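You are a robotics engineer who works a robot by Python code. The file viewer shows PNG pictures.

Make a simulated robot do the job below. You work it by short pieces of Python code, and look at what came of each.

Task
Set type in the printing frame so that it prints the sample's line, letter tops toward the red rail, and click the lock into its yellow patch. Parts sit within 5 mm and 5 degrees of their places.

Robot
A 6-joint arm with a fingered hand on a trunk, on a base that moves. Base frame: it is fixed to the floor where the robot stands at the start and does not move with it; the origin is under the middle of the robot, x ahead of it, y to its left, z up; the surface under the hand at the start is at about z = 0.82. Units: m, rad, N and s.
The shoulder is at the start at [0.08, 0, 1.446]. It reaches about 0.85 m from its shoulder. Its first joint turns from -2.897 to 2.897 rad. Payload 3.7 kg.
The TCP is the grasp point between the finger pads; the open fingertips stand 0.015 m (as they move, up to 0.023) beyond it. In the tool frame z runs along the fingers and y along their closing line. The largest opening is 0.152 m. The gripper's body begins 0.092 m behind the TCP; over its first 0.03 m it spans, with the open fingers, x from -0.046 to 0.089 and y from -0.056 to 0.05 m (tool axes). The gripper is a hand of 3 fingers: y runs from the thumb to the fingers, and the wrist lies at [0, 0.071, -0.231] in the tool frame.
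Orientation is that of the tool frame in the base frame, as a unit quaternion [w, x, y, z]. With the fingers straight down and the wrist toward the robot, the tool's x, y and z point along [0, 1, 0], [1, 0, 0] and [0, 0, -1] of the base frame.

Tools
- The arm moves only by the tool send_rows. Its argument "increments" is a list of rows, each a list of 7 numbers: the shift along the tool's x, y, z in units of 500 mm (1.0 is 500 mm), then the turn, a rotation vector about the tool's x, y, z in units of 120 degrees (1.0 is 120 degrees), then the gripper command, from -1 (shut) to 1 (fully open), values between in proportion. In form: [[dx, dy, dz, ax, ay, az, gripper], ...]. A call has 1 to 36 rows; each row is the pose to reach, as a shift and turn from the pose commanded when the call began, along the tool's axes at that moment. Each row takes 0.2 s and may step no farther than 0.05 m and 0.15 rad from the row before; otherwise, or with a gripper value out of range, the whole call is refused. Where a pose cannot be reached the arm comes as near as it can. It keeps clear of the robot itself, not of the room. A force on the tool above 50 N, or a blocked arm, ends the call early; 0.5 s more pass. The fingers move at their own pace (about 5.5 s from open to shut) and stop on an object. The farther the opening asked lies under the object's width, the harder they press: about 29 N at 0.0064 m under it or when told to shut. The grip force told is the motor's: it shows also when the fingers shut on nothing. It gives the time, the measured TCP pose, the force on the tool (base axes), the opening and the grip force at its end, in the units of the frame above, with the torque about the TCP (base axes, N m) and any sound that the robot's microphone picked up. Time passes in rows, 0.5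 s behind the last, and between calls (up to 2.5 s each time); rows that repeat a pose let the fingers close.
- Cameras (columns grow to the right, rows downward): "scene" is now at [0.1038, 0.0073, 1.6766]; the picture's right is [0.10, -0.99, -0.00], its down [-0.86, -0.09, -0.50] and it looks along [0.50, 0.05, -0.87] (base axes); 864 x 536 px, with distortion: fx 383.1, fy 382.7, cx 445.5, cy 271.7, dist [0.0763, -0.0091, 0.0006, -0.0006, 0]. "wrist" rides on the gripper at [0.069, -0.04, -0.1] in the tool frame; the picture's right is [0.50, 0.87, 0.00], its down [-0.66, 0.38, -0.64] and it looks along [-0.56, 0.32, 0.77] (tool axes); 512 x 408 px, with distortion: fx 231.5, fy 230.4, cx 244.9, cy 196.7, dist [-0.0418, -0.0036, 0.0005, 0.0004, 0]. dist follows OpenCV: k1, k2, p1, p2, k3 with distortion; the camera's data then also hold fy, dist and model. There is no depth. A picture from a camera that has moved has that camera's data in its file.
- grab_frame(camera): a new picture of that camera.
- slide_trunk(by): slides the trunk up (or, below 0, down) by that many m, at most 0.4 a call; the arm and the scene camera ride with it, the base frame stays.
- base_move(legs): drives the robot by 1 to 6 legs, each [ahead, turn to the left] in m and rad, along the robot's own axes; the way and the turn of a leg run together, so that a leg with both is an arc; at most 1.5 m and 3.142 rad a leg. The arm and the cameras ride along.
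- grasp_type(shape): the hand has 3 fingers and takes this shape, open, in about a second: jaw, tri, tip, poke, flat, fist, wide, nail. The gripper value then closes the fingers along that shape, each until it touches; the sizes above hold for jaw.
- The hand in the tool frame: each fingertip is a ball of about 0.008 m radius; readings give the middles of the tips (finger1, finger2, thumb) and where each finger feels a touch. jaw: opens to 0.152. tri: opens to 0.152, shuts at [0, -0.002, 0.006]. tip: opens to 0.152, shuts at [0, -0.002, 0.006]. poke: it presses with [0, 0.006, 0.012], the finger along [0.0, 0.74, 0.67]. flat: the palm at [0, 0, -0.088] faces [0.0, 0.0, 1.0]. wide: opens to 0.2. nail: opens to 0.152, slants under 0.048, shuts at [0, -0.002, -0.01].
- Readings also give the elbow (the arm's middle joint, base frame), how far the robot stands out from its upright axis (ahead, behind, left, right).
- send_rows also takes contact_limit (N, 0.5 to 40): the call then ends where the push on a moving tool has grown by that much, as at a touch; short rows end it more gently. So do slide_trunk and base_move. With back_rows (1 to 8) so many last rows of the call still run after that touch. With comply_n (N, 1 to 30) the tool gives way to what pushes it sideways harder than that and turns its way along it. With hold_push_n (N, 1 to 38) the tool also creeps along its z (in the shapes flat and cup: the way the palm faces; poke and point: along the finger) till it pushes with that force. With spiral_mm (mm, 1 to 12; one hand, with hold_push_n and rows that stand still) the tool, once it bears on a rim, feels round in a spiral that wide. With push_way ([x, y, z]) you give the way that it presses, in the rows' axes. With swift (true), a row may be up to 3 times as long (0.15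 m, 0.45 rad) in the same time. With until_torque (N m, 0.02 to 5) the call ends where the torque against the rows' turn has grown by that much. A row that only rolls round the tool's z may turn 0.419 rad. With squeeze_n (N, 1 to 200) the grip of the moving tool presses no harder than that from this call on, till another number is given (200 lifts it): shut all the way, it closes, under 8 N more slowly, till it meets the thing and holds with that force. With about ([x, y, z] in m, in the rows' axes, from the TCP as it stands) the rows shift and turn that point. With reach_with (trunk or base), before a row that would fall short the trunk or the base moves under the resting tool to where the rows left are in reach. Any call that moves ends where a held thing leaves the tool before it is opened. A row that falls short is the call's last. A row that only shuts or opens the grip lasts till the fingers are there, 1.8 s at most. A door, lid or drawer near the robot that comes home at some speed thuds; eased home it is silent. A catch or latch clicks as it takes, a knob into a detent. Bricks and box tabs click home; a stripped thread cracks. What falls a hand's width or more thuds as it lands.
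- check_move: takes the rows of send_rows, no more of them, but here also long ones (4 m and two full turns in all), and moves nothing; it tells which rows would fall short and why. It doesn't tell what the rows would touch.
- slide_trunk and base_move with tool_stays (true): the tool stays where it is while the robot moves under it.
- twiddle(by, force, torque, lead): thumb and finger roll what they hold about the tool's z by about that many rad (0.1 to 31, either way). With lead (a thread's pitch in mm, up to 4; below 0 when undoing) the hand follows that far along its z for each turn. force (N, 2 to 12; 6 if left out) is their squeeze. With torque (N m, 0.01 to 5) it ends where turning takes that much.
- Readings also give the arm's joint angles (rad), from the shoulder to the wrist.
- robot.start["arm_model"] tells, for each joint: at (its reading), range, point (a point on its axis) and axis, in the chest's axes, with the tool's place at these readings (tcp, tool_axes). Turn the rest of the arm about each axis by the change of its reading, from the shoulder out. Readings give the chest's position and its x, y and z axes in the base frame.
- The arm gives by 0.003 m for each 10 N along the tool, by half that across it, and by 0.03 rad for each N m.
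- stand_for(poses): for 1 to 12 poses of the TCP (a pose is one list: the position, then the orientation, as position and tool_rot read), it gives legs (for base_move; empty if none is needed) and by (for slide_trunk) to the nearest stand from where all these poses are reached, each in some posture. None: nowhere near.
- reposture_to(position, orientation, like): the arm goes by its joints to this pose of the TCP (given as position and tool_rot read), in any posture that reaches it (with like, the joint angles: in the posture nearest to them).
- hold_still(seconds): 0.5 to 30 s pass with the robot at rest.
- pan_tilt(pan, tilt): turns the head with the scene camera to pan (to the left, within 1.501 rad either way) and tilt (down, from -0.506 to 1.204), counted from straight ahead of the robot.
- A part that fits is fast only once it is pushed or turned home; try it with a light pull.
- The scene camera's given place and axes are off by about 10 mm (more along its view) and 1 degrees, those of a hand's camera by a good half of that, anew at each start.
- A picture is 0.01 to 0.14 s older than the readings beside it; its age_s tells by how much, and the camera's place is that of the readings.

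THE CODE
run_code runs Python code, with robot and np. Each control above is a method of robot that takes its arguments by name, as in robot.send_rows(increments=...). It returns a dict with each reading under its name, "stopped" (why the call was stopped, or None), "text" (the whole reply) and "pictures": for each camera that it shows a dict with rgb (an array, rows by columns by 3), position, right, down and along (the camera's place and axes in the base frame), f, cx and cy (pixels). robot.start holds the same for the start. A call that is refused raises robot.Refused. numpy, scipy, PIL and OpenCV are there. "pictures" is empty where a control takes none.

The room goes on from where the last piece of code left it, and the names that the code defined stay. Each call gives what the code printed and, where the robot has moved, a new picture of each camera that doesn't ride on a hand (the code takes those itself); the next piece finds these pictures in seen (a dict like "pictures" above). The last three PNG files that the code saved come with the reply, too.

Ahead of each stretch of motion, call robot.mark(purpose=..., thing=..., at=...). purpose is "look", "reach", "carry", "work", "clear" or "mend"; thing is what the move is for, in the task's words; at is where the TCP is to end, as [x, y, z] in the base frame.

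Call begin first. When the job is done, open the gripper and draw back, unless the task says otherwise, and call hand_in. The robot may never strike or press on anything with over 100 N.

Request:
begin()

```text
The code runs in /workdir/runs/start0.
t: 0.0
position: [0.4665, -0.3778, 1.0966]
tool_rot: [0.0, 0.707, 0.707, 0.0]
ft_force: [-0.1, -0.1, -0.4]
torque: [-0.04, -0.03, 0.0]
gripper_width: 0.1519
finger_force: 0.1
shape: jaw
fingertips: [[0.0726, 0.0426, 0.0056], [-0.0726, 0.0425, 0.0062], [0.0, -0.0845, 0.0067]]
joint angles: [0.689, 1.354, 0.0, 0.04, -0.452, -1.932, -0.735]
elbow: [0.341, -0.2179, 1.4067]
trunk travel left (down, up): [-0.807, 0.033]
robot x, y, heading: [0.0015, -0.0027, -0.002]
stands out: [0.599, 0.268, 0.304, 0.463]
chest position: [-0.0001, 0.0003, 1.4463]
chest axes: [[1.0, 0.0, 0.0], [0.0, 1.0, 0.0001], [0.0, -0.0001, 1.0]]
head pan, tilt: [0.103, 1.049]
at 0 s; pictures: scene
```

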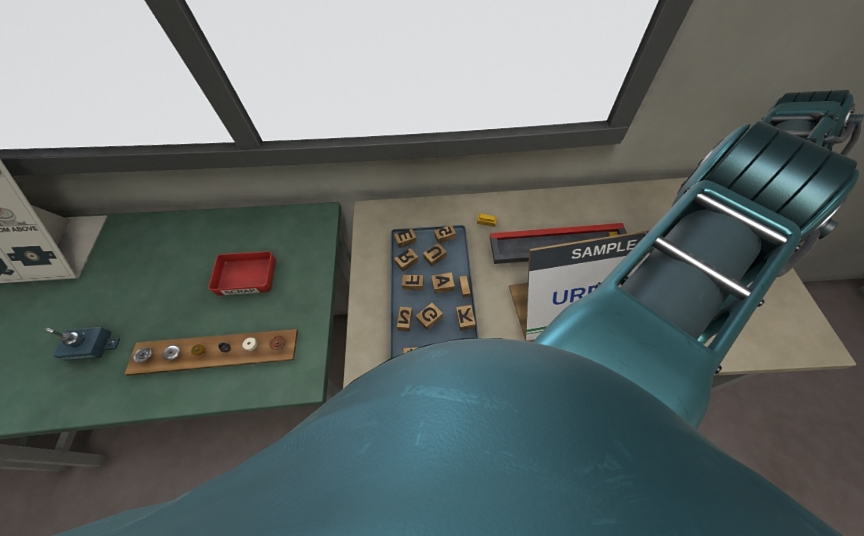

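```python
from PIL import Image
import cv2, json
print(robot.start.keys())
print(robot.start['arm_model'])
s=robot.grab_frame(camera='scene'); w=robot.grab_frame(camera='wrist')
S=s['pictures']['scene']; W=w['pictures']['wrist']
print({k:v for k,v in S.items() if k!='rgb'})
print({k:v for k,v in W.items() if k!='rgb'})
def crop(P,box,sc,name):
    im=Image.fromarray(P['rgb'] if isinstance(P,dict) else P).crop(box)
    im=im.resize((int(im.width*sc),int(im.height*sc)),Image.LANCZOS); im.save(name)
crop(S,(370,190,670,370),4,'a.png')
crop(W,(0,0,512,408),2,'b.png')
print(w['text'])
```

```text
dict_keys(['stopped', 'text', 't', 'position', 'tool_rot', 'ft_force', 'torque', 'gripper_width', 'finger_force', 'shape', 'fingertips', 'joint angles', 'elbow', 'trunk travel left (down, up)', 'robot x, y, heading', 'stands out', 'chest position', 'chest axes', 'head pan, tilt', 'pictures', 'arm_model'])
{'at': [0.69028, 1.3549, 0.0, 0.03997, -0.45291, -1.9326, -0.73461], 'range': [[-2.86234, 2.86234], [-1.15192, 2.16421], [0.0, 0.0], [0.03491, 2.56563], [-2.86234, 2.86234], [-2.00713, 0.95993], [-3.00197, 3.00197]], 'point': [[0.0799, 0.0002, 0.0983], [0.0799, 0.0002, 0.0001], [0.1571, -0.0635, -0.0219], [0.3428, -0.2168, -0.0388], [0.4017, -0.2654, -0.0879], [0.5368, -0.377, -0.119], [0.4918, -0.377, -0.1727]], 'axis': [[0.0, -0.0001, -1.0], [-0.6367, -0.7711, 0.0001], [0.0, 0.0, 0.0], [-0.6367, -0.7711, 0.0001], [0.7592, -0.6269, -0.1748], [-0.5135, -0.7421, 0.4309], [-0.6427, -0.0001, -0.7661]], 'slides': [False, False, False, False, False, False, False], 'tcp': [0.4661, -0.377, -0.3496], 'tool_axes': [[0.0, 1.0, -0.0001], [1.0, 0.0, 0.0001], [0.0001, -0.0001, -1.0]]}
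{'position': array([0.1038, 0.0073, 1.6766]), 'right': array([ 1.022e-01, -9.948e-01, -1.000e-04]), 'down': array([-0.8622, -0.0885, -0.4988]), 'along': array([ 0.4962,  0.0511, -0.8667]), 'f': 383.1, 'cx': 445.5, 'cy': 271.7, 'fy': 382.7, 'dist': array([ 0.0763, -0.0091,  0.0006, -0.0006,  0.    ]), 'model': 'radial', 'age_s': 0.074}
{'position': array([ 0.4274, -0.3089,  1.196 ]), 'right': array([8.664e-01, 4.993e-01, 1.000e-04]), 'down': array([ 0.3825, -0.6637,  0.6428]), 'along': array([ 0.3211, -0.5569, -0.766 ]), 'f': 231.5, 'cx': 244.9, 'cy': 196.7, 'fy': 230.4, 'dist': array([-0.0418, -0.0036,  0.0005,  0.0004,  0.    ]), 'model': 'radial', 'age_s': 0.095}
taken
at 0 s; pictures: a.png, b.png
```

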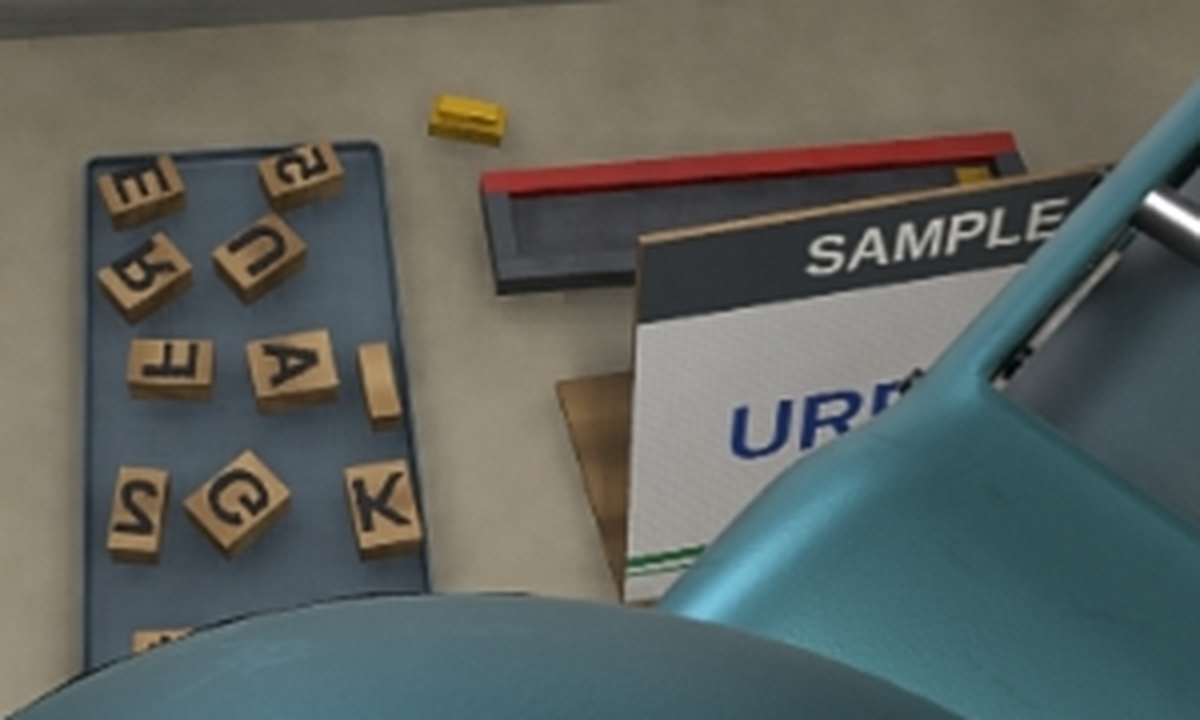

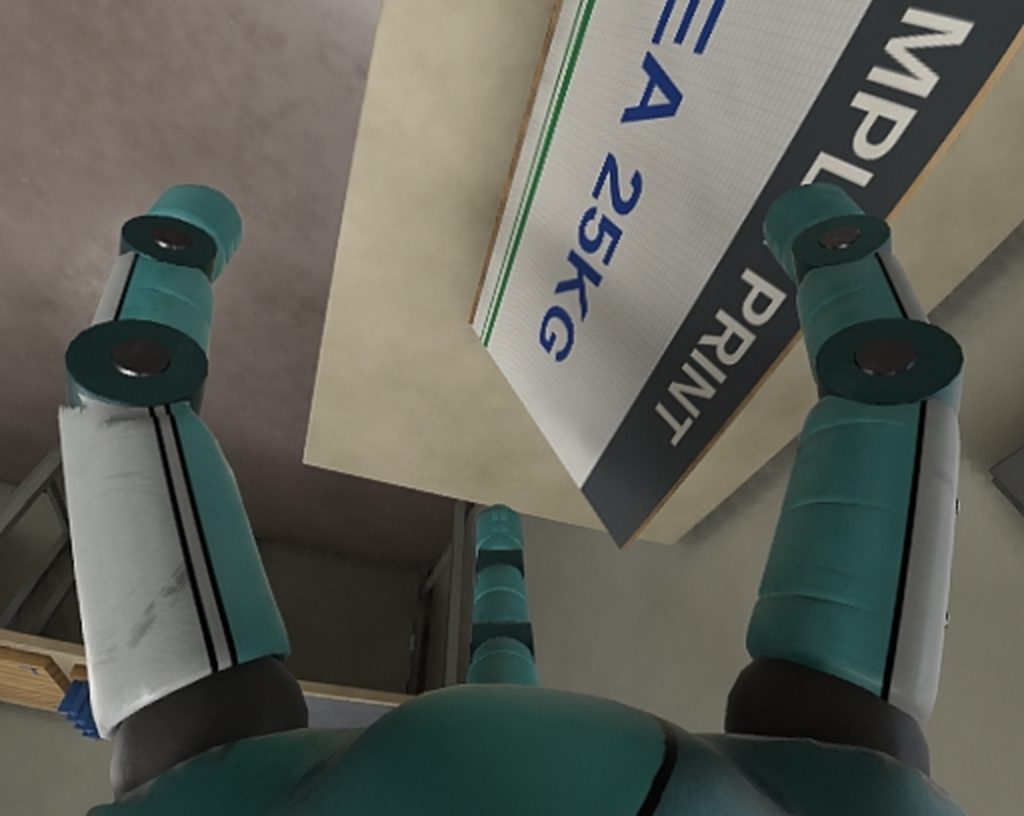

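```python
from scipy.spatial.transform import Rotation as Rot
def Kof(P): return np.array([[P['f'],0,P['cx']],[0,P['fy'],P['cy']],[0,0,1.]])
def Rof(P): return np.array([P['right'],P['down'],P['along']]).T
def ray(P,uv):
    uv=np.array(uv,float).reshape(-1,1,2)
    n=cv2.undistortPointsIter(uv,Kof(P),np.array(P['dist'],float),None,None,(3,50,1e-9)).reshape(-1,2)
    d=np.c_[n,np.ones(len(n))]@Rof(P).T
    return d/np.linalg.norm(d,axis=1,keepdims=True)
def onz(P,uv,z):
    d=ray(P,uv); o=np.array(P['position']); t=(z-o[2])/d[:,2]
    return o+d*t[:,None]
def proj(P,X):
    X=np.array(X,float).reshape(-1,3); c=(X-P['position'])@Rof(P)
    x=c[:,0]/c[:,2]; y=c[:,1]/c[:,2]; k1,k2,p1,p2,k3=P['dist']; r2=x*x+y*y
    f=1+k1*r2+k2*r2*r2+k3*r2**3
    xd=x*f+2*p1*x*y+p2*(r2+2*x*x); yd=y*f+p1*(r2+2*y*y)+2*p2*x*y
    uv=np.c_[P['f']*xd+P['cx'],P['fy']*yd+P['cy']]
    uv[(c[:,2]<=0)|(r2>3.5)]=-1e4
    return uv
def top(P,x0,x1,y0,y1,z,res=0.0005,name=None,grid=0.02):
    # picture: up = +x, left = +y
    xs=np.arange(x1,x0,-res); ys=np.arange(y1,y0,-res)
    X,Y=np.meshgrid(xs,ys,indexing='ij')
    uv=proj(P,np.c_[X.ravel(),Y.ravel(),np.full(X.size,z)]).astype(np.float32).reshape(*X.shape,2)
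    im=cv2.remap(np.ascontiguousarray(P['rgb']),uv[...,0],uv[...,1],cv2.INTER_CUBIC)
    if grid:
        ov=im.copy()
        for x in np.arange(np.ceil(x0/grid)*grid,x1,grid):
            r=int(round((x1-x)/res)); cv2.line(ov,(0,r),(im.shape[1],r),(0,255,0),1)
        for y in np.arange(np.ceil(y0/grid)*grid,y1,grid):
            c=int(round((y1-y)/res)); cv2.line(ov,(c,0),(c,im.shape[0]),(0,255,0),1)
        im=cv2.addWeighted(im,0.8,ov,0.2,0)
        for x in np.arange(np.ceil(x0/grid)*grid,x1,grid):
            r=int(round((x1-x)/res)); cv2.putText(im,'%d'%round(x*1000),(0,r),0,0.4,(255,255,0),1)
        for y in np.arange(np.ceil(y0/grid)*grid,y1,grid):
            c=int(round((y1-y)/res)); cv2.putText(im,'%d'%round(y*1000),(c,12),0,0.4,(255,255,0),1)
    if name: Image.fromarray(im).save(name)
    return im
def avg(cam,n=8):
    ps=[robot.grab_frame(camera=cam)['pictures'][cam] for i in range(n)]
    P=dict(ps[-1]); P['rgb']=np.clip(np.mean([p['rgb'].astype(float) for p in ps],0)+0.5,0,255).astype(np.uint8); return P
S0=avg('scene'); W0=W
top(S0,0.36,0.80,-0.45,0.22,0.84,0.0005,'a.png')
crop(S0,(380,205,510,365),7,'b.png')
print(onz(S0,[(353,202),(344,385),(856,365),(528,340),(510,286)],0.82))
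print(onz(W0,[(152,231),(236,162),(311,274)],0.82))
print(robot.grab_frame(camera='scene').keys())
```

```text
[[ 0.79631853  0.3444721   0.82      ]
 [ 0.28768363  0.24885413  0.82      ]
 [ 0.45565636 -0.83711764  0.82      ]
 [ 0.43124504 -0.15200067  0.82      ]
 [ 0.56943344 -0.10818352  0.82      ]]
[[ 0.44306066 -0.79094614  0.82      ]
 [ 0.52764275 -0.5163193   0.82      ]
 [ 0.9068686  -0.74584713  0.82      ]]
dict_keys(['stopped', 'text', 'taken', 'pictures'])
at 0 s; pictures: a.png, b.png
```

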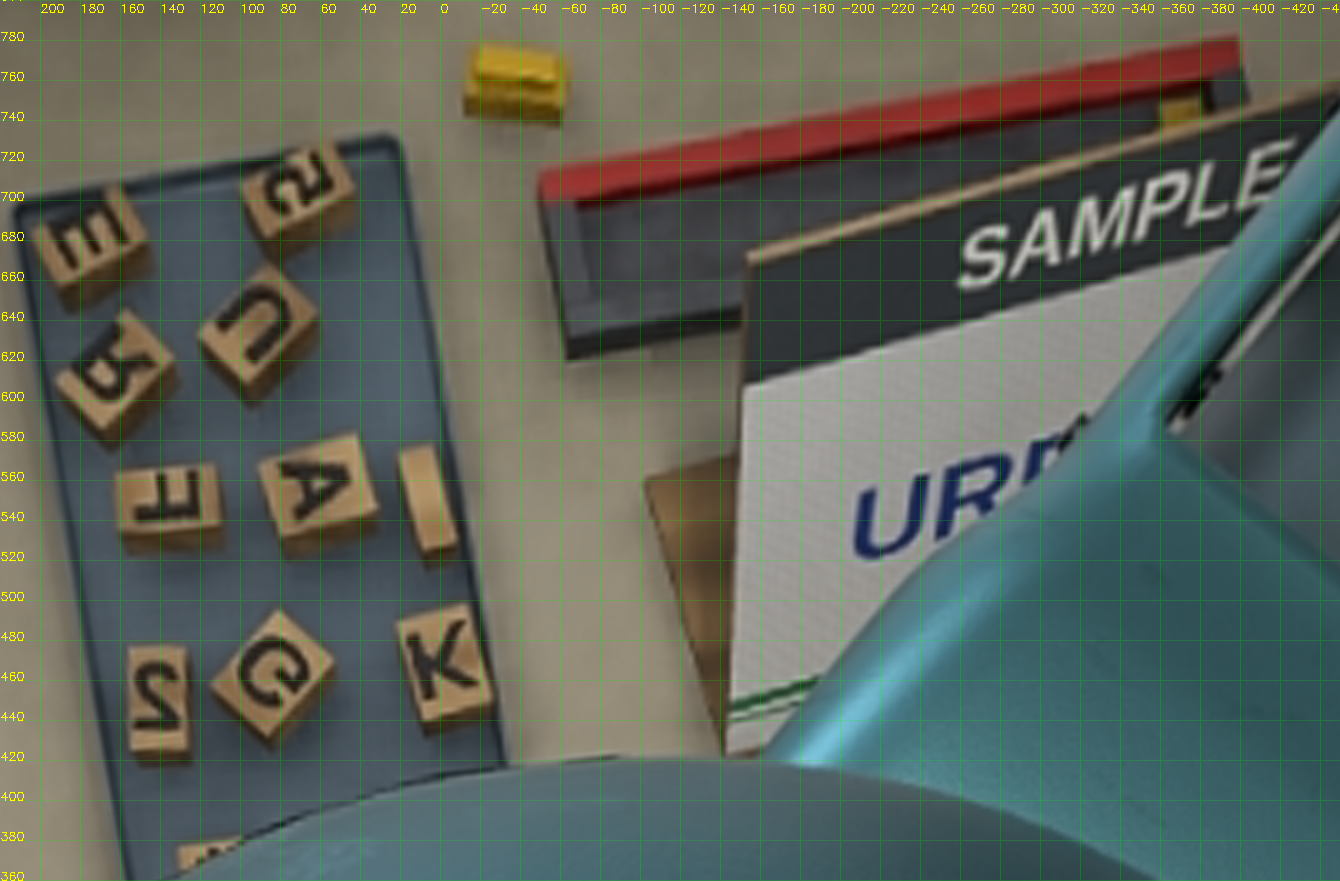

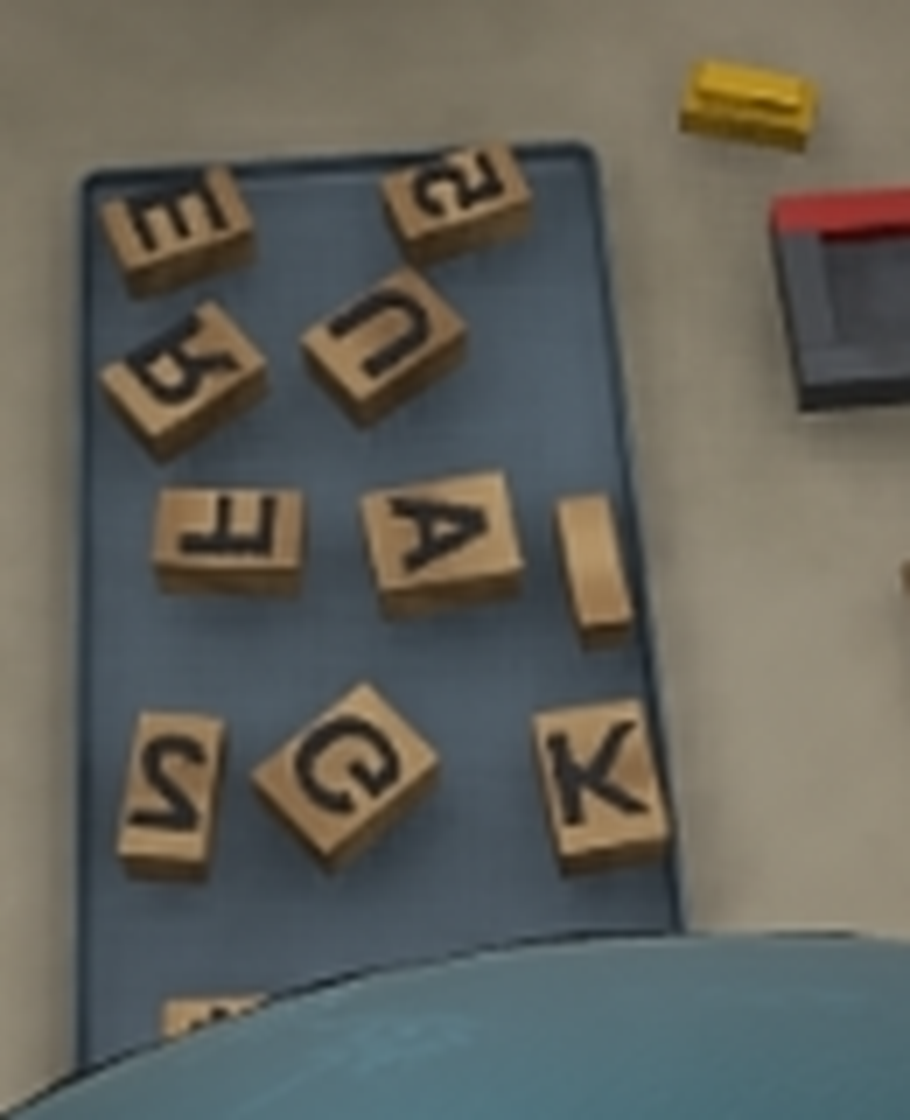

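```python
AM=robot.start['arm_model']
def Rdown(yaw):
    # yaw = heading of the tool's y axis (thumb -> fingers) in the base frame
    y=np.array([np.cos(yaw),np.sin(yaw),0]); z=np.array([0,0,-1.]); return np.array([np.cross(y,z),y,z]).T
def quat(R):
    q=Rot.from_matrix(R).as_quat(); return [float(q[3]),float(q[0]),float(q[1]),float(q[2])]
def Rq(q): return Rot.from_quat([q[1],q[2],q[3],q[0]]).as_matrix()
def pose(p,yaw): return [float(v) for v in p]+quat(Rdown(np.radians(yaw)))
for nm,p in [('Rend',(0.73,-0.37,0.845)),('Lend',(0.68,-0.09,0.845)),('lock',(0.76,-0.04,0.84)),('E',(0.68,0.175,0.84)),('K',(0.47,0,0.84))]:
    for yaw in (10,100,190,280):
        r=robot.stand_for(poses=[pose(p,yaw)])
        print(nm,yaw,r['text'].replace('\n',' | '))
```

```text
Rend 10 legs: [[0.0, -0.644], [0.375, 0.0], [0.0, 0.644]] | by: 0.0
Rend 100 legs: [[0.0, -0.588], [0.2704, 0.0], [0.0, 0.588]] | by: -0.2
Rend 190 legs: [[0.0, -0.785], [0.3182, 0.0], [0.0, 0.785]] | by: -0.1
Rend 280 legs: [[0.0, -0.675], [0.4802, 0.0], [0.0, 0.675]] | by: 0.0
Lend 10 legs: [[0.0, -0.785], [0.5303, 0.0], [0.0, 0.785]] | by: 0.0
Lend 100 legs: [[0.0, -0.464], [0.1677, 0.0], [0.0, 0.464]] | by: -0.2
Lend 190 legs: [[0.0, -0.464], [0.1677, 0.0], [0.0, 0.464]] | by: -0.1
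Lend 280 legs: [[0.0, -0.588], [0.2704, 0.0], [0.0, 0.588]] | by: -0.1
lock 10 legs: None | by: None
lock 100 legs: [[0.0, -0.321], [0.2372, 0.0], [0.0, 0.321]] | by: -0.2
lock 190 legs: [[0.0, -0.321], [0.2372, 0.0], [0.0, 0.321]] | by: -0.1
lock 280 legs: [[0.0, -0.464], [0.3354, 0.0], [0.0, 0.464]] | by: -0.1
E 10 legs: None | by: None
E 100 legs: [[0.0, -0.321], [0.2372, 0.0], [0.0, 0.321]] | by: -0.1
E 190 legs: [[0.075, 0.0]] | by: -0.3
E 280 legs: [[0.0, -0.321], [0.2372, 0.0], [0.0, 0.321]] | by: -0.2
K 10 legs: [[0.0, -0.644], [0.375, 0.0], [0.0, 0.382]] | by: 0.0
K 100 legs: [] | by: -0.1
K 190 legs: [] | by: -0.1
K 280 legs: [] | by: -0.1
at 0 s; pictures: scene
```

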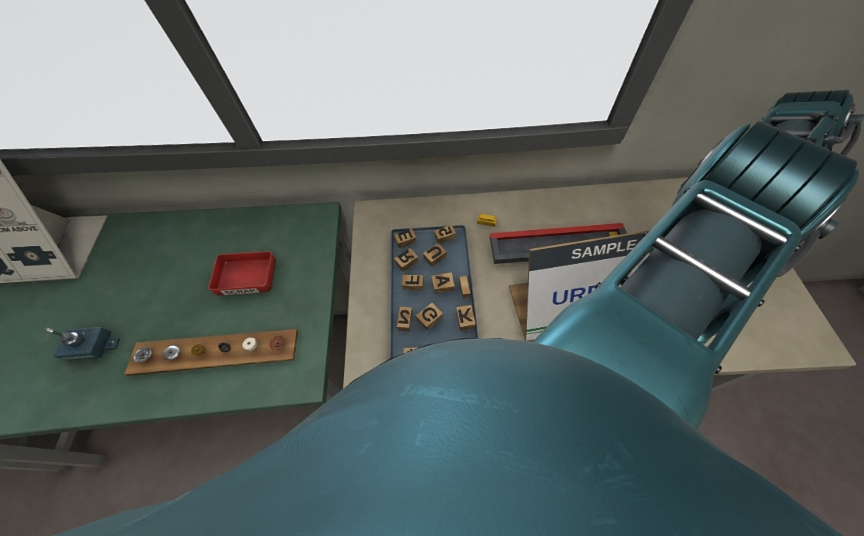

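```python
from scipy.optimize import least_squares
JI=[0,1,3,4,5,6]
q0=np.array(AM['at'])[JI]; PT=np.array(AM['point'])[JI]; AX=np.array(AM['axis'])[JI]; AX/=np.linalg.norm(AX,axis=1,keepdims=True)
LIM=np.array(AM['range'])[JI]
T0p=np.array(AM['tcp']); T0R=np.array(AM['tool_axes']).T
u_,s_,v_=np.linalg.svd(T0R); T0R=u_@v_
def rodr(a,t):
    K=np.array([[0,-a[2],a[1]],[a[2],0,-a[0]],[-a[1],a[0],0]]); return np.eye(3)+np.sin(t)*K+(1-np.cos(t))*K@K
def fk(q,full=False):
    R=np.eye(3); t=np.zeros(3); ps=[];ax=[]
    for i in range(6):
        ps.append(R@PT[i]+t); ax.append(R@AX[i])
        Ri=rodr(AX[i],q[i]-q0[i]); ti=PT[i]-Ri@PT[i]
        t=R@ti+t; R=R@Ri
    if full: return R@T0p+t,R@T0R,np.array(ps),np.array(ax)
    return R@T0p+t,R@T0R
np.set_printoptions(precision=4,suppress=True,linewidth=170)
p,R,ps,ax=fk(np.zeros(6),True); print(p,R,ps,ax,sep='\n')
def ik(p,R,qi,it=60):
    q=np.array(qi,float)
    for k in range(it):
        pc,Rc,ps,ax=fk(q,True)
        e=np.r_[p-pc,0.3*Rot.from_matrix(R@Rc.T).as_rotvec()]
        if np.linalg.norm(e)<1e-5: break
        J=np.r_[np.cross(ax,pc-ps).T,0.3*ax.T]
        dq=J.T@np.linalg.solve(J@J.T+1e-5*np.eye(6),e)
        m=np.abs(dq).max()
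        if m>0.3: dq*=0.3/m
        q+=dq; q[2]=max(q[2],0.0)
    return q,np.linalg.norm(e)
```

```text
[ 0.174   0.0002 -0.825 ]
[[ 0.      0.766   0.6429]
 [ 1.      0.     -0.    ]
 [-0.      0.6429 -0.766 ]]
[[ 0.0799  0.0002  0.0983]
 [ 0.0799  0.0002  0.0001]
 [ 0.1149  0.0002 -0.3412]
 [ 0.0799  0.0002 -0.425 ]
 [ 0.0799  0.0002 -0.603 ]
 [ 0.08    0.0002 -0.673 ]]
[[ 0.     -0.0001 -1.    ]
 [ 0.0001 -1.      0.0001]
 [ 0.0001 -1.      0.0001]
 [ 0.0002 -0.0001 -1.    ]
 [ 0.     -1.      0.0001]
 [ 0.0001 -0.0001 -1.    ]]
at 0 s; pictures: none, as the robot has not moved
```

```python
W0=avg('wrist')
def gridcrop(P,box,sc,name,step=10):
    im=Image.fromarray(P['rgb']).crop(box); im=np.array(im.resize((int(im.width*sc),int(im.height*sc)),Image.BICUBIC))
    for x in range(-(-box[0]//step)*step,box[2],step):
        c=int((x-box[0]+0.5)*sc); cv2.line(im,(c,0),(c,8),(0,255,0),1); cv2.putText(im,str(x),(c-10,20),0,0.35,(0,255,0),1)
        for y in range(-(-box[1]//step)*step,box[3],step):
            cv2.circle(im,(c,int((y-box[1]+0.5)*sc)),1,(0,255,0),-1)
    for y in range(-(-box[1]//step)*step,box[3],step):
        r=int((y-box[1]+0.5)*sc); cv2.putText(im,str(y),(0,r+4),0,0.35,(0,255,0),1)
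    Image.fromarray(im).save(name)
gridcrop(S0,(500,215,660,345),7,'a.png')
gridcrop(W0,(220,0,512,290),4,'b.png')
# arm overlay
ch=np.array(robot.start['chest position']); p,R,ps,ax=fk(q0,True)
uv=proj(S0,np.r_[ps,[p]]+ch); print(uv)
P=dict(S0); im=S0['rgb'].copy()
for a in uv: cv2.circle(im,(int(a[0]),int(a[1])),2,(255,0,0),-1)
P['rgb']=im; gridcrop(P,(564,70,864,330),4,'c.png',20)
```

```text
[[462.3932 615.2319]
 [454.5897 560.7605]
 [734.1183 211.1836]
 [738.4875 200.0127]
 [791.7897 137.8949]
 [769.2908 195.5405]
 [694.5376 278.2941]]
at 0 s; pictures: a.png, b.png, c.png
```

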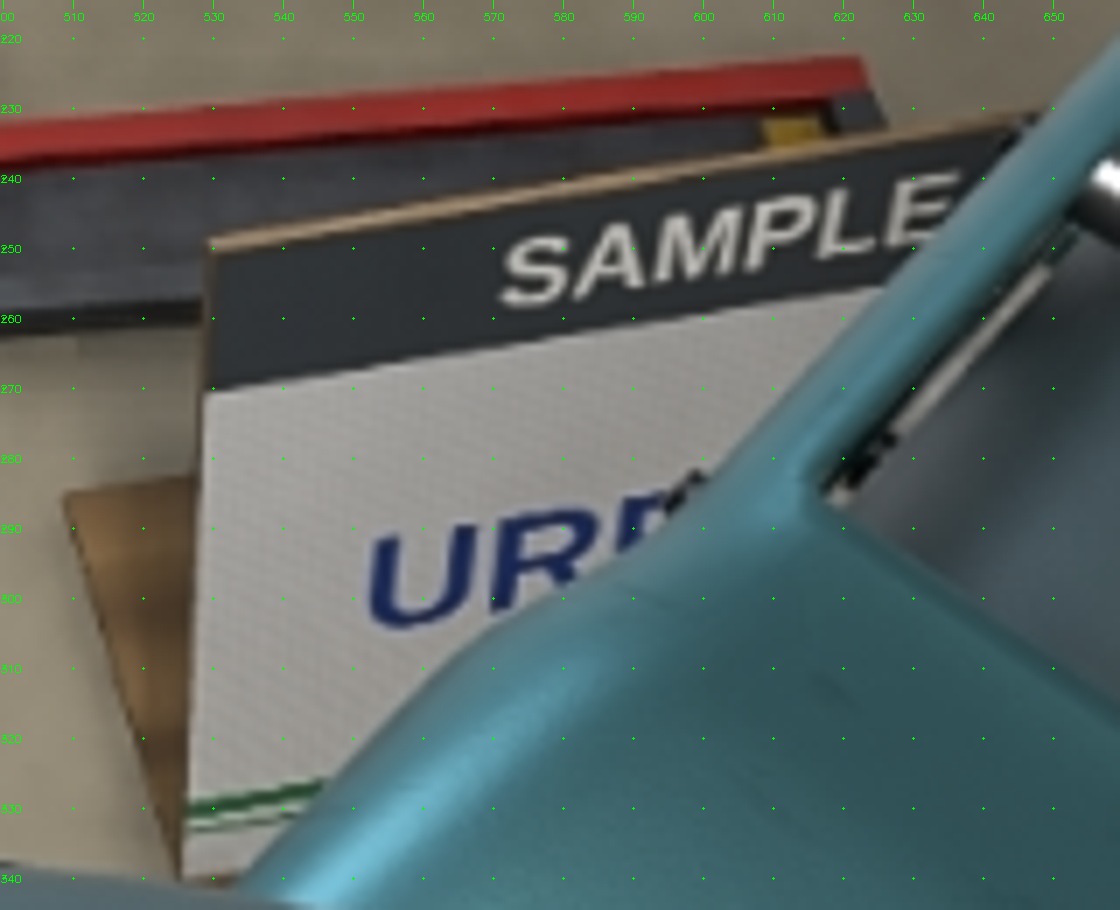

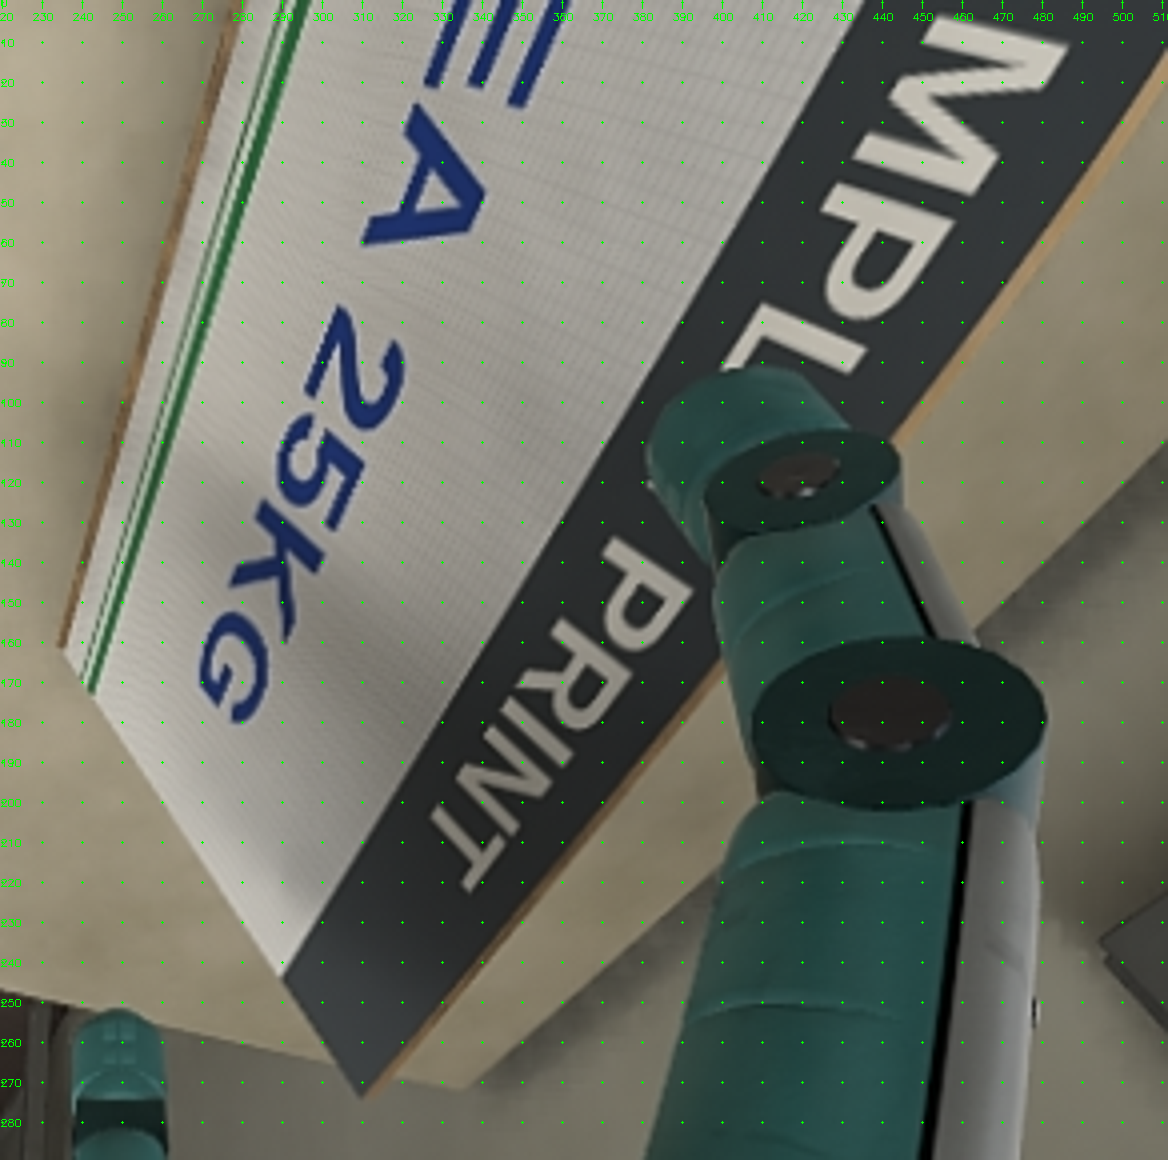

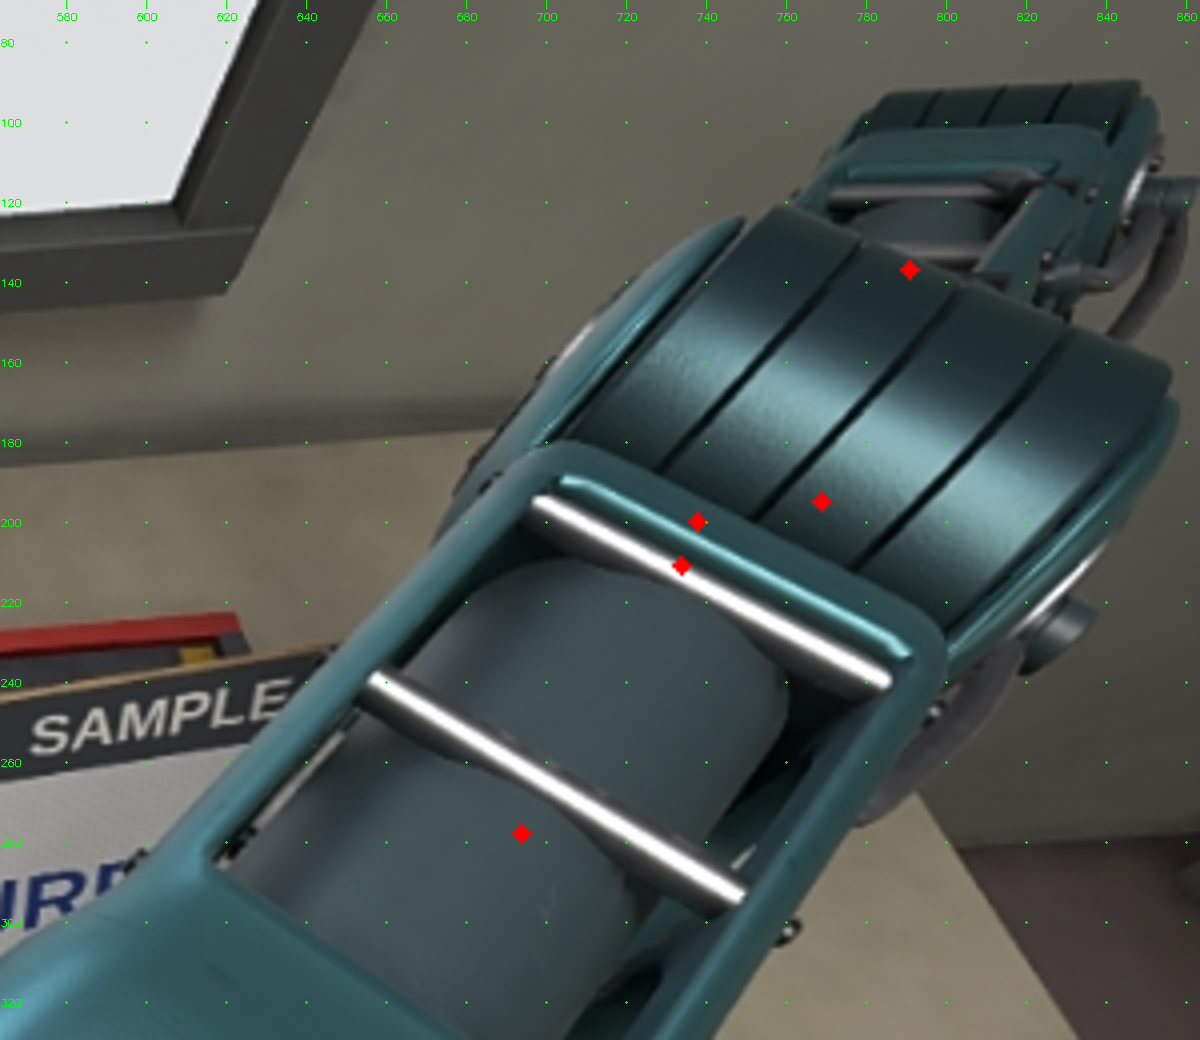

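```python
def tri(obs):
    A=np.zeros((3,3));b=np.zeros(3)
    for P,uv in obs:
        d=ray(P,uv)[0]; M=np.eye(3)-np.outer(d,d); A+=M; b+=M@P['position']
    X=np.linalg.solve(A,b)
    return X,[np.round(proj(P,X)[0]-uv,1) for P,uv in obs]
for a,b in [((593,255),(450,10)),((594.5,245.3),(486,11)),((616.5,251),(410,75)),((618,241.8),(436,86)),((606,253),(428,45))]:
    print(tri([(S0,a),(W0,b)]))
def plane(P,a,b):
    d=ray(P,[a,b]); n=np.cross(d[0],d[1]); n/=np.linalg.norm(n); return n,n@P['position']
def hit(P,uv,pl):
    d=ray(P,uv)[0]; return P['position']+d*(pl[1]-pl[0]@P['position'])/(pl[0]@d)
print('top',hit(S0,(529.5,250),plane(W0,(310,274),(511,12))),hit(W0,(310,274),plane(S0,(529.5,250),(640,232.5))))
print('band',hit(S0,(528.8,270.7),plane(W0,(290,244),(435.5,0))),hit(W0,(290,244),plane(S0,(528.8,270.7),(624,255.2))))
print('bottom',hit(S0,(525.5,340),plane(W0,(235.5,162),(280,0))))
```

```text
(array([ 0.5386, -0.2419,  1.025 ]), [array([-0.1,  2.7]), array([7.8, 4.5])])
(array([ 0.5454, -0.2376,  1.0463]), [array([-0.5,  3.5]), array([10.1,  7.5])])
(array([ 0.5433, -0.2826,  1.036 ]), [array([-0.3,  3.5]), array([8.9, 6. ])])
(array([ 0.555 , -0.2805,  1.0493]), [array([-0.9,  3.8]), array([9.1, 8.2])])
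(array([ 0.5398, -0.2641,  1.0324]), [array([-0.2,  3.2]), array([8.7, 5.4])])
top [ 0.5523 -0.1202  1.0137] [ 0.7044 -0.5635  0.9776]
band [ 0.5628 -0.1376  0.9135] [ 0.809  -0.7085  0.7712]
bottom [ 0.4193 -0.141   0.8495]
at 0 s; pictures: none, as the robot has not moved
```

```python
b1,b2=onz(W0,[(235.5,162),(280,0)],0.826); ub=(b1-b2)/np.linalg.norm(b1-b2); print(b1,b2,ub, hit(W0,(310,274),(ub,ub@b1)))
_,R00,ps0,_=fk(np.zeros(6),True); WOFF=R00.T@(ps0[4]-fk(np.zeros(6))[0]); print(WOFF)
SH=ps0[1].copy(); L1=np.hypot(0.035,0.3413); A1=np.arctan2(0.035,0.3413); L2=np.hypot(0.035,0.2618); A2=np.arctan2(0.035,0.2618)
def Rz(a): return rodr(np.array([0,0,1.]),a)
def wrap(a): return (a+np.pi)%(2*np.pi)-np.pi
def aik(p,R,stand):
    # stand: x,y,heading,chest z
    Rb=Rz(stand[2]); pc=Rb.T@(np.array(p)-[stand[0],stand[1],stand[3]]); Rc=Rb.T@R
    w=pc+Rc@WOFF-SH; h=np.hypot(w[0],w[1]); d=np.linalg.norm(w)
    c=(d*d-L1*L1-L2*L2)/(2*L1*L2)
    if abs(c)>1: return []
    out=[]
    for sg in (1,-1):
        q1=wrap(-np.arctan2(w[1],w[0])+(0 if sg>0 else np.pi))
        e=np.arccos(c); q3=e+A1+A2
        q2=np.arctan2(sg*h,-w[2])-np.arctan2(L2*np.sin(e),L1+L2*np.cos(e))-A1
        R3=Rz(-q1)@rodr(np.array([0,-1.,0]),q2+q3)
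        M=R3.T@Rc@R00.T
        for s5 in (-1,1):
            b=s5*np.arccos(np.clip(M[2,2],-1,1)); sb=np.sin(-b)
            a=np.arctan2(M[1,2]/sb,M[0,2]/sb); g=np.arctan2(M[2,1]/sb,-M[2,0]/sb)
            q=np.array([q1,q2,q3,-a,b,-g]); out.append(q)
    return out
def margin(q): return np.minimum(q-LIM[:,0],LIM[:,1]-q).min()
def best(p,R,stand):
    s=aik(p,R,stand)
    if not s: return None,-9
    return s[0],margin(s[0])
CARD=[np.array([0.543,-0.117,1.04]),np.array([0.639,-0.502,1.04])]
def segd(a,b,c,d):
    A=a+np.linspace(0,1,25)[:,None]*(b-a); u=d-c; t=np.clip((A-c)@u/(u@u),0,1); return np.linalg.norm(A-c-t[:,None]*u,axis=1).min()
def links(q,stand):
    p,R,ps,ax=fk(q,True); Rb=Rz(stand[2]); return ps@Rb.T+[stand[0],stand[1],stand[3]]
def cardd(q,stand):
    ps=links(q,stand); return min(segd(ps[1],ps[2],*CARD)-0.02,segd(ps[3],ps[4],*CARD),segd(ps[4],ps[5],*CARD))
q,m=best([0.7,-0.2,0.845],Rdown(np.radians(101)),(0.25,-0.1,0,1.446)); print(q,m,fk(q))
pts={'Rend':(0.725,-0.385),'mid':(0.70,-0.26),'Lend':(0.673,-0.11),'lock':(0.76,-0.04),'E':(0.68,0.175),'5':(0.705,0.07),'A':(0.555,0.06),'2':(0.45,0.14),'G':(0.463,0.083),'K':(0.468,-0.003),'sp':(0.55,0.007)}
for stand in [(0.225,-0.075,0,1.446),(0.27,-0.12,0,1.47),(0.30,-0.15,0,1.47),(0.30,-0.25,0,1.47),(0.225,-0.12,0,1.40)]:
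    print(stand)
    for k,xy in pts.items():
        s=''
        for yaw in range(11,371,30):
            q,m=best([*xy,0.845],Rdown(np.radians(yaw)),stand); q2,m2=best([*xy,0.89],Rdown(np.radians(yaw)),stand)
            s+=' %3d:%s'%(yaw,('%3d'%min(999,cardd(q,stand)*1000) if min(m,m2)>0.02 else ' - '))
        print('%5s'%k,s)
```

```text
[ 0.5252 -0.5135  0.826 ] [ 0.4601 -0.2784  0.826 ] [ 0.2672 -0.9637  0.    ] [ 0.621  -0.4869  1.0433]
[-0.      0.0707 -0.2306]
[ 0.086   0.1848  1.3613 -0.682  -1.3743 -1.7702] 0.6328727322826113 (array([ 0.45  , -0.1   , -0.6009]), array([[-0.9816, -0.1908,  0.0001],
       [-0.1908,  0.9816, -0.0002],
       [-0.0001, -0.0002, -1.    ]]))
(0.225, -0.075, 0, 1.446)
 Rend   11: -   41: -   71: -  101: 85 131: 61 161: 53 191: 53 221: -  251: -  281: -  311: -  341: - 
  mid   11: -   41:101  71: 66 101: 47 131: 40 161: -  191: 39 221: 44 251: 59 281: -  311: -  341: - 
 Lend   11: -   41: -   71: 77 101: 75 131: 65 161: 47 191: 34 221: 35 251: 38 281: 47 311: -  341: - 
 lock   11: -   41: -   71: -  101:137 131:110 161: 90 191: 71 221: 61 251: 72 281:115 311: -  341: - 
    E   11: -   41: -   71: -  101: -  131:216 161:194 191:182 221:170 251:158 281:159 311:184 341: - 
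    5   11: -   41: -   71:202 101:175 131:165 161:151 191:132 221:112 251:100 281:104 311:133 341: - 
    A   11: -   41: -   71: -  101: -  131:195 161:186 191:171 221:140 251:114 281:104 311: -  341: - 
    2   11: -   41: -   71: -  101: -  131: -  161:231 191:240 221:232 251:213 281:195 311:188 341: - 
    G   11: -   41: -   71: -  101: -  131:232 161:233 191:222 221: -  251:172 281:150 311:149 341: - 
    K   11: -   41: -   71: -  101: -  131:163 161:158 191:149 221:136 251:112 281: 83 311: -  341: - 
   sp   11: -   41: -   71: -  101:150 131:144 161:134 191:120 221: 95 251: 69 281: 63 311: -  341: - 
(0.27, -0.12, 0, 1.47)
 Rend   11: -   41: -   71: 98 101: 68 131: 54 161: 49 191: 49 221: 57 251: -  281: -  311: -  341: - 
  mid   11: -   41: 81  71: 62 101: 49 131: 43 161: -  191: 40 221: 44 251: 53 281: 72 311: -  341: - 
 Lend   11: -   41: -   71: 67 101: 64 131: 58 161: 45 191: 39 221: 39 251: 42 281: 49 311: -  341: - 
 lock   11: -   41: -   71:172 101:126 131: 96 161: 77 191: -  221: 58 251: 68 281:100 311:155 341: - 
    E   11: -   41: -   71: -  101: -  131:222 161:180 191:159 221: -  251:139 281:145 311:179 341: - 
    5   11: -   41: -   71:204 101:165 131:146 161:128 191:112 221: 95 251: 85 281: 91 311:122 341:169
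    A   11: -   41: -   71: -  101: -  131:164 161:164 191:153 221: -  251:106 281: 93 311: 94 341: - 
    2   11: -   41: -   71: -  101: -  131: -  161:190 191:193 221:194 251: -  281:170 311:162 341:163
    G   11: -   41: -   71: -  101: -  131: -  161:194 191:193 221:185 251:164 281:143 311:136 341:141
    K   11: -   41: -   71: -  101: -  131:162 161:158 191:149 221: -  251:112 281: 83 311: 75 341: - 
   sp   11: -   41: -   71: -  101: -  131:144 161:134 191:120 221: 95 251: 69 281: 60 311: 66 341: - 
(0.3, -0.15, 0, 1.47)
 Rend   11: -   41:104  71: 74 101: 56 131: 47 161: 44 191: 44 221: 51 251: 69 281: -  311: -  341: - 
  mid   11: -   41: -   71: 53 101: 45 131: 41 161: -  191: 39 221: 41 251: 47 281: -  311: -  341: - 
 Lend   11: -   41: -   71: -  101: 53 131: 49 161: 41 191: -  221: 39 251: 41 281: 45 311: -  341: - 
 lock   11: -   41: -   71:143 101:112 131: 81 161: 63 191: -  221: 51 251: 59 281: 86 311:125 341: - 
    E   11: -   41: -   71: -  101: -  131:222 161:166 191:140 221:128 251:121 281:126 311:160 341: - 
    5   11: -   41: -   71: -  101:149 131:127 161:110 191: 92 221: 78 251: 69 281: 77 311:108 341:144
    A   11: -   41: -   71: -  101: -  131:141 161:141 191:135 221:118 251: 96 281: 82 311: 79 341: - 
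    2   11: -   41: -   71: -  101: -  131: -  161:167 191:165 221:168 251: -  281:148 311:139 341:140
    G   11: -   41: -   71: -  101: -  131: -  161:168 191:167 221:162 251: -  281:130 311:120 341:121
    K   11: -   41: -   71: -  101: -  131: -  161:158 191:149 221:136 251:112 281: 83 311: 75 341: - 
   sp   11: -   41: -   71: -  101: -  131:131 161:132 191:120 221: -  251: 68 281: 56 311: 57 341: - 
(0.3, -0.25, 0, 1.47)
 Rend   11: -   41: 76  71: 59 101: 48 131: 42 161: -  191: 39 221: 42 251: 51 281: 67 311: -  341: - 
  mid   11: -   41: -   71: 52 101: 45 131: 41 161: 39 191: 38 221: 39 251: 42 281: 48 311: -  341: - 
 Lend   11: -   41: -   71: -  101: 51 131: 43 161: 40 191: 39 221: 39 251: 41 281: 45 311: 53 341: - 
 lock   11: -   41: -   71: -  101:158 131: 93 161: 67 191: 58 221: 58 251: 67 281: 95 311:148 341: - 
    E   11: -   41: -   71: -  101: -  131: -  161: -  191: -  221:151 251:144 281: -  311: -  341: - 
    5   11: -   41: -   71: -  101: -  131: -  161:113 191: 83 221: -  251: 68 281: 90 311:144 341: - 
    A   11: -   41: -   71: -  101: -  131:130 161:126 191:118 221:101 251: 79 281: 63 311: 61 341: 71
    2   11:158  41: -   71: -  101: -  131:213 161:190 191:176 221:167 251:151 281:134 311:124 341:130
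    G   11:115  41: -   71: -  101: -  131: -  161:171 191:165 221:155 251: -  281:115 311:102 341:102
    K   11: -   41: -   71: -  101: -  131: -  161:158 191:149 221:136 251: -  281: 83 311: 69 341: 70
   sp   11: -   41: -   71: -  101: -  131:113 161:115 191:107 221: 87 251: 60 281: 45 311: 44 341: 51
(0.225, -0.12, 0, 1.4)
 Rend   11: -   41: -   71: 61 101: 37 131: 31 161: 32 191: 35 221: 44 251: -  281: -  311: -  341: - 
  mid   11: -   41: -   71: 26 101: 20 131: 20 161: -  191: 25 221: 26 251: 30 281: -  311: -  341: - 
 Lend   11: -   41: -   71: -  101: 51 131: 46 161: 32 191: 23 221: 22 251: 19 281: -  311: -  341: - 
 lock   11: -   41: -   71:126 101: 95 131: 80 161: 61 191: -  221: 26 251: 34 281: 70 311:113 341: - 
    E   11: -   41: -   71: -  101: -  131:185 161:162 191:149 221: -  251:125 281:119 311:139 341: - 
    5   11: -   41: -   71: -  101:136 131:128 161:128 191:110 221: 89 251: 73 281: 73 311: 91 341: - 
    A   11: -   41: -   71: -  101: -  131:177 161:175 191:160 221: -  251:107 281: 92 311: -  341: - 
    2   11: -   41: -   71: -  101: -  131: -  161:212 191:220 221:217 251:200 281:181 311:173 341: - 
    G   11: -   41: -   71: -  101: -  131: -  161:219 191:215 221:198 251:169 281:147 311:140 341: - 
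    K   11: -   41: -   71: -  101: -  131: -  161:158 191:149 221: -  251:112 281: 83 311: -  341: - 
   sp   11: -   41: -   71: -  101: -  131:144 161:134 191:120 221: 95 251: 68 281: 56 311: -  341: -
at 0 s; pictures: none, as the robot has not moved
```

```python
gridcrop(S0,(680,330,864,430),6,'a.png')
gridcrop(S0,(0,280,400,536),3,'b.png',20)
print(onz(S0,[(750,377),(715,385)],0.0), onz(S0,[(750,377),(715,385)],0.7))
print(onz(S0,[(340,316),(840,280)],0.0))
for p,yaw in [((0.6,0.45,0.85),215),((0.7,0.35,0.85),205),((0.75,0.25,0.85),200),((0.8,0.2,0.85),200),((0.82,0.1,0.85),200),((0.85,0.0,0.85),200),((0.75,0.4,0.85),215),((0.68,0.175,0.845),130),((0.705,0.07,0.845),100),((0.705,0.07,0.845),130)]:
    r=robot.stand_for(poses=[pose(p,yaw)]); L=r.get('legs'); x=y=h=0
    for a,t in (L or []):
        x+=a*np.cos(h); y+=a*np.sin(h); h+=t
    print(p,yaw,np.round([x,y,h],3),r['text'].replace('\n',' | '))
```

```text
[[ 0.6873 -1.2178  0.    ]
 [ 0.6354 -1.0705 -0.    ]] [[ 0.4437 -0.7063  0.7   ]
 [ 0.4134 -0.6205  0.7   ]]
[[ 0.7737  0.5751  0.    ]
 [ 1.2095 -1.743   0.    ]]
(0.6, 0.45, 0.85) 215 [0.  0.3 0. ] legs: [[0.0, -1.571], [-0.3, 0.0], [0.0, 1.571]] | by: -0.3
(0.7, 0.35, 0.85) 205 [ 0.225 -0.075  0.262] legs: [[0.0, -0.321], [0.2372, 0.0], [0.0, 0.583]] | by: -0.3
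(0.75, 0.25, 0.85) 200 [ 0.225 -0.075  0.   ] legs: [[0.0, -0.321], [0.2372, 0.0], [0.0, 0.321]] | by: -0.3
(0.8, 0.2, 0.85) 200 [ 0.3  -0.15  0.  ] legs: [[0.0, -0.464], [0.3354, 0.0], [0.0, 0.464]] | by: -0.3
(0.82, 0.1, 0.85) 200 [ 0.3  -0.15  0.  ] legs: [[0.0, -0.464], [0.3354, 0.0], [0.0, 0.464]] | by: -0.2
(0.85, 0.0, 0.85) 200 [ 0.225 -0.075  0.   ] legs: [[0.0, -0.321], [0.2372, 0.0], [0.0, 0.321]] | by: -0.3
(0.75, 0.4, 0.85) 215 [0.224 0.675 0.262] legs: [[0.0, 1.25], [0.7115, 0.0], [0.0, -0.988]] | by: -0.3
(0.68, 0.175, 0.845) 130 [ 0.225 -0.075  0.   ] legs: [[0.0, -0.321], [0.2372, 0.0], [0.0, 0.321]] | by: -0.2
(0.705, 0.07, 0.845) 100 [ 0.225 -0.075  0.   ] legs: [[0.0, -0.321], [0.2372, 0.0], [0.0, 0.321]] | by: -0.1
(0.705, 0.07, 0.845) 130 [ 0.225 -0.075  0.   ] legs: [[0.0, -0.321], [0.2372, 0.0], [0.0, 0.321]] | by: -0.1
at 0 s; pictures: scene, a.png, b.png
```

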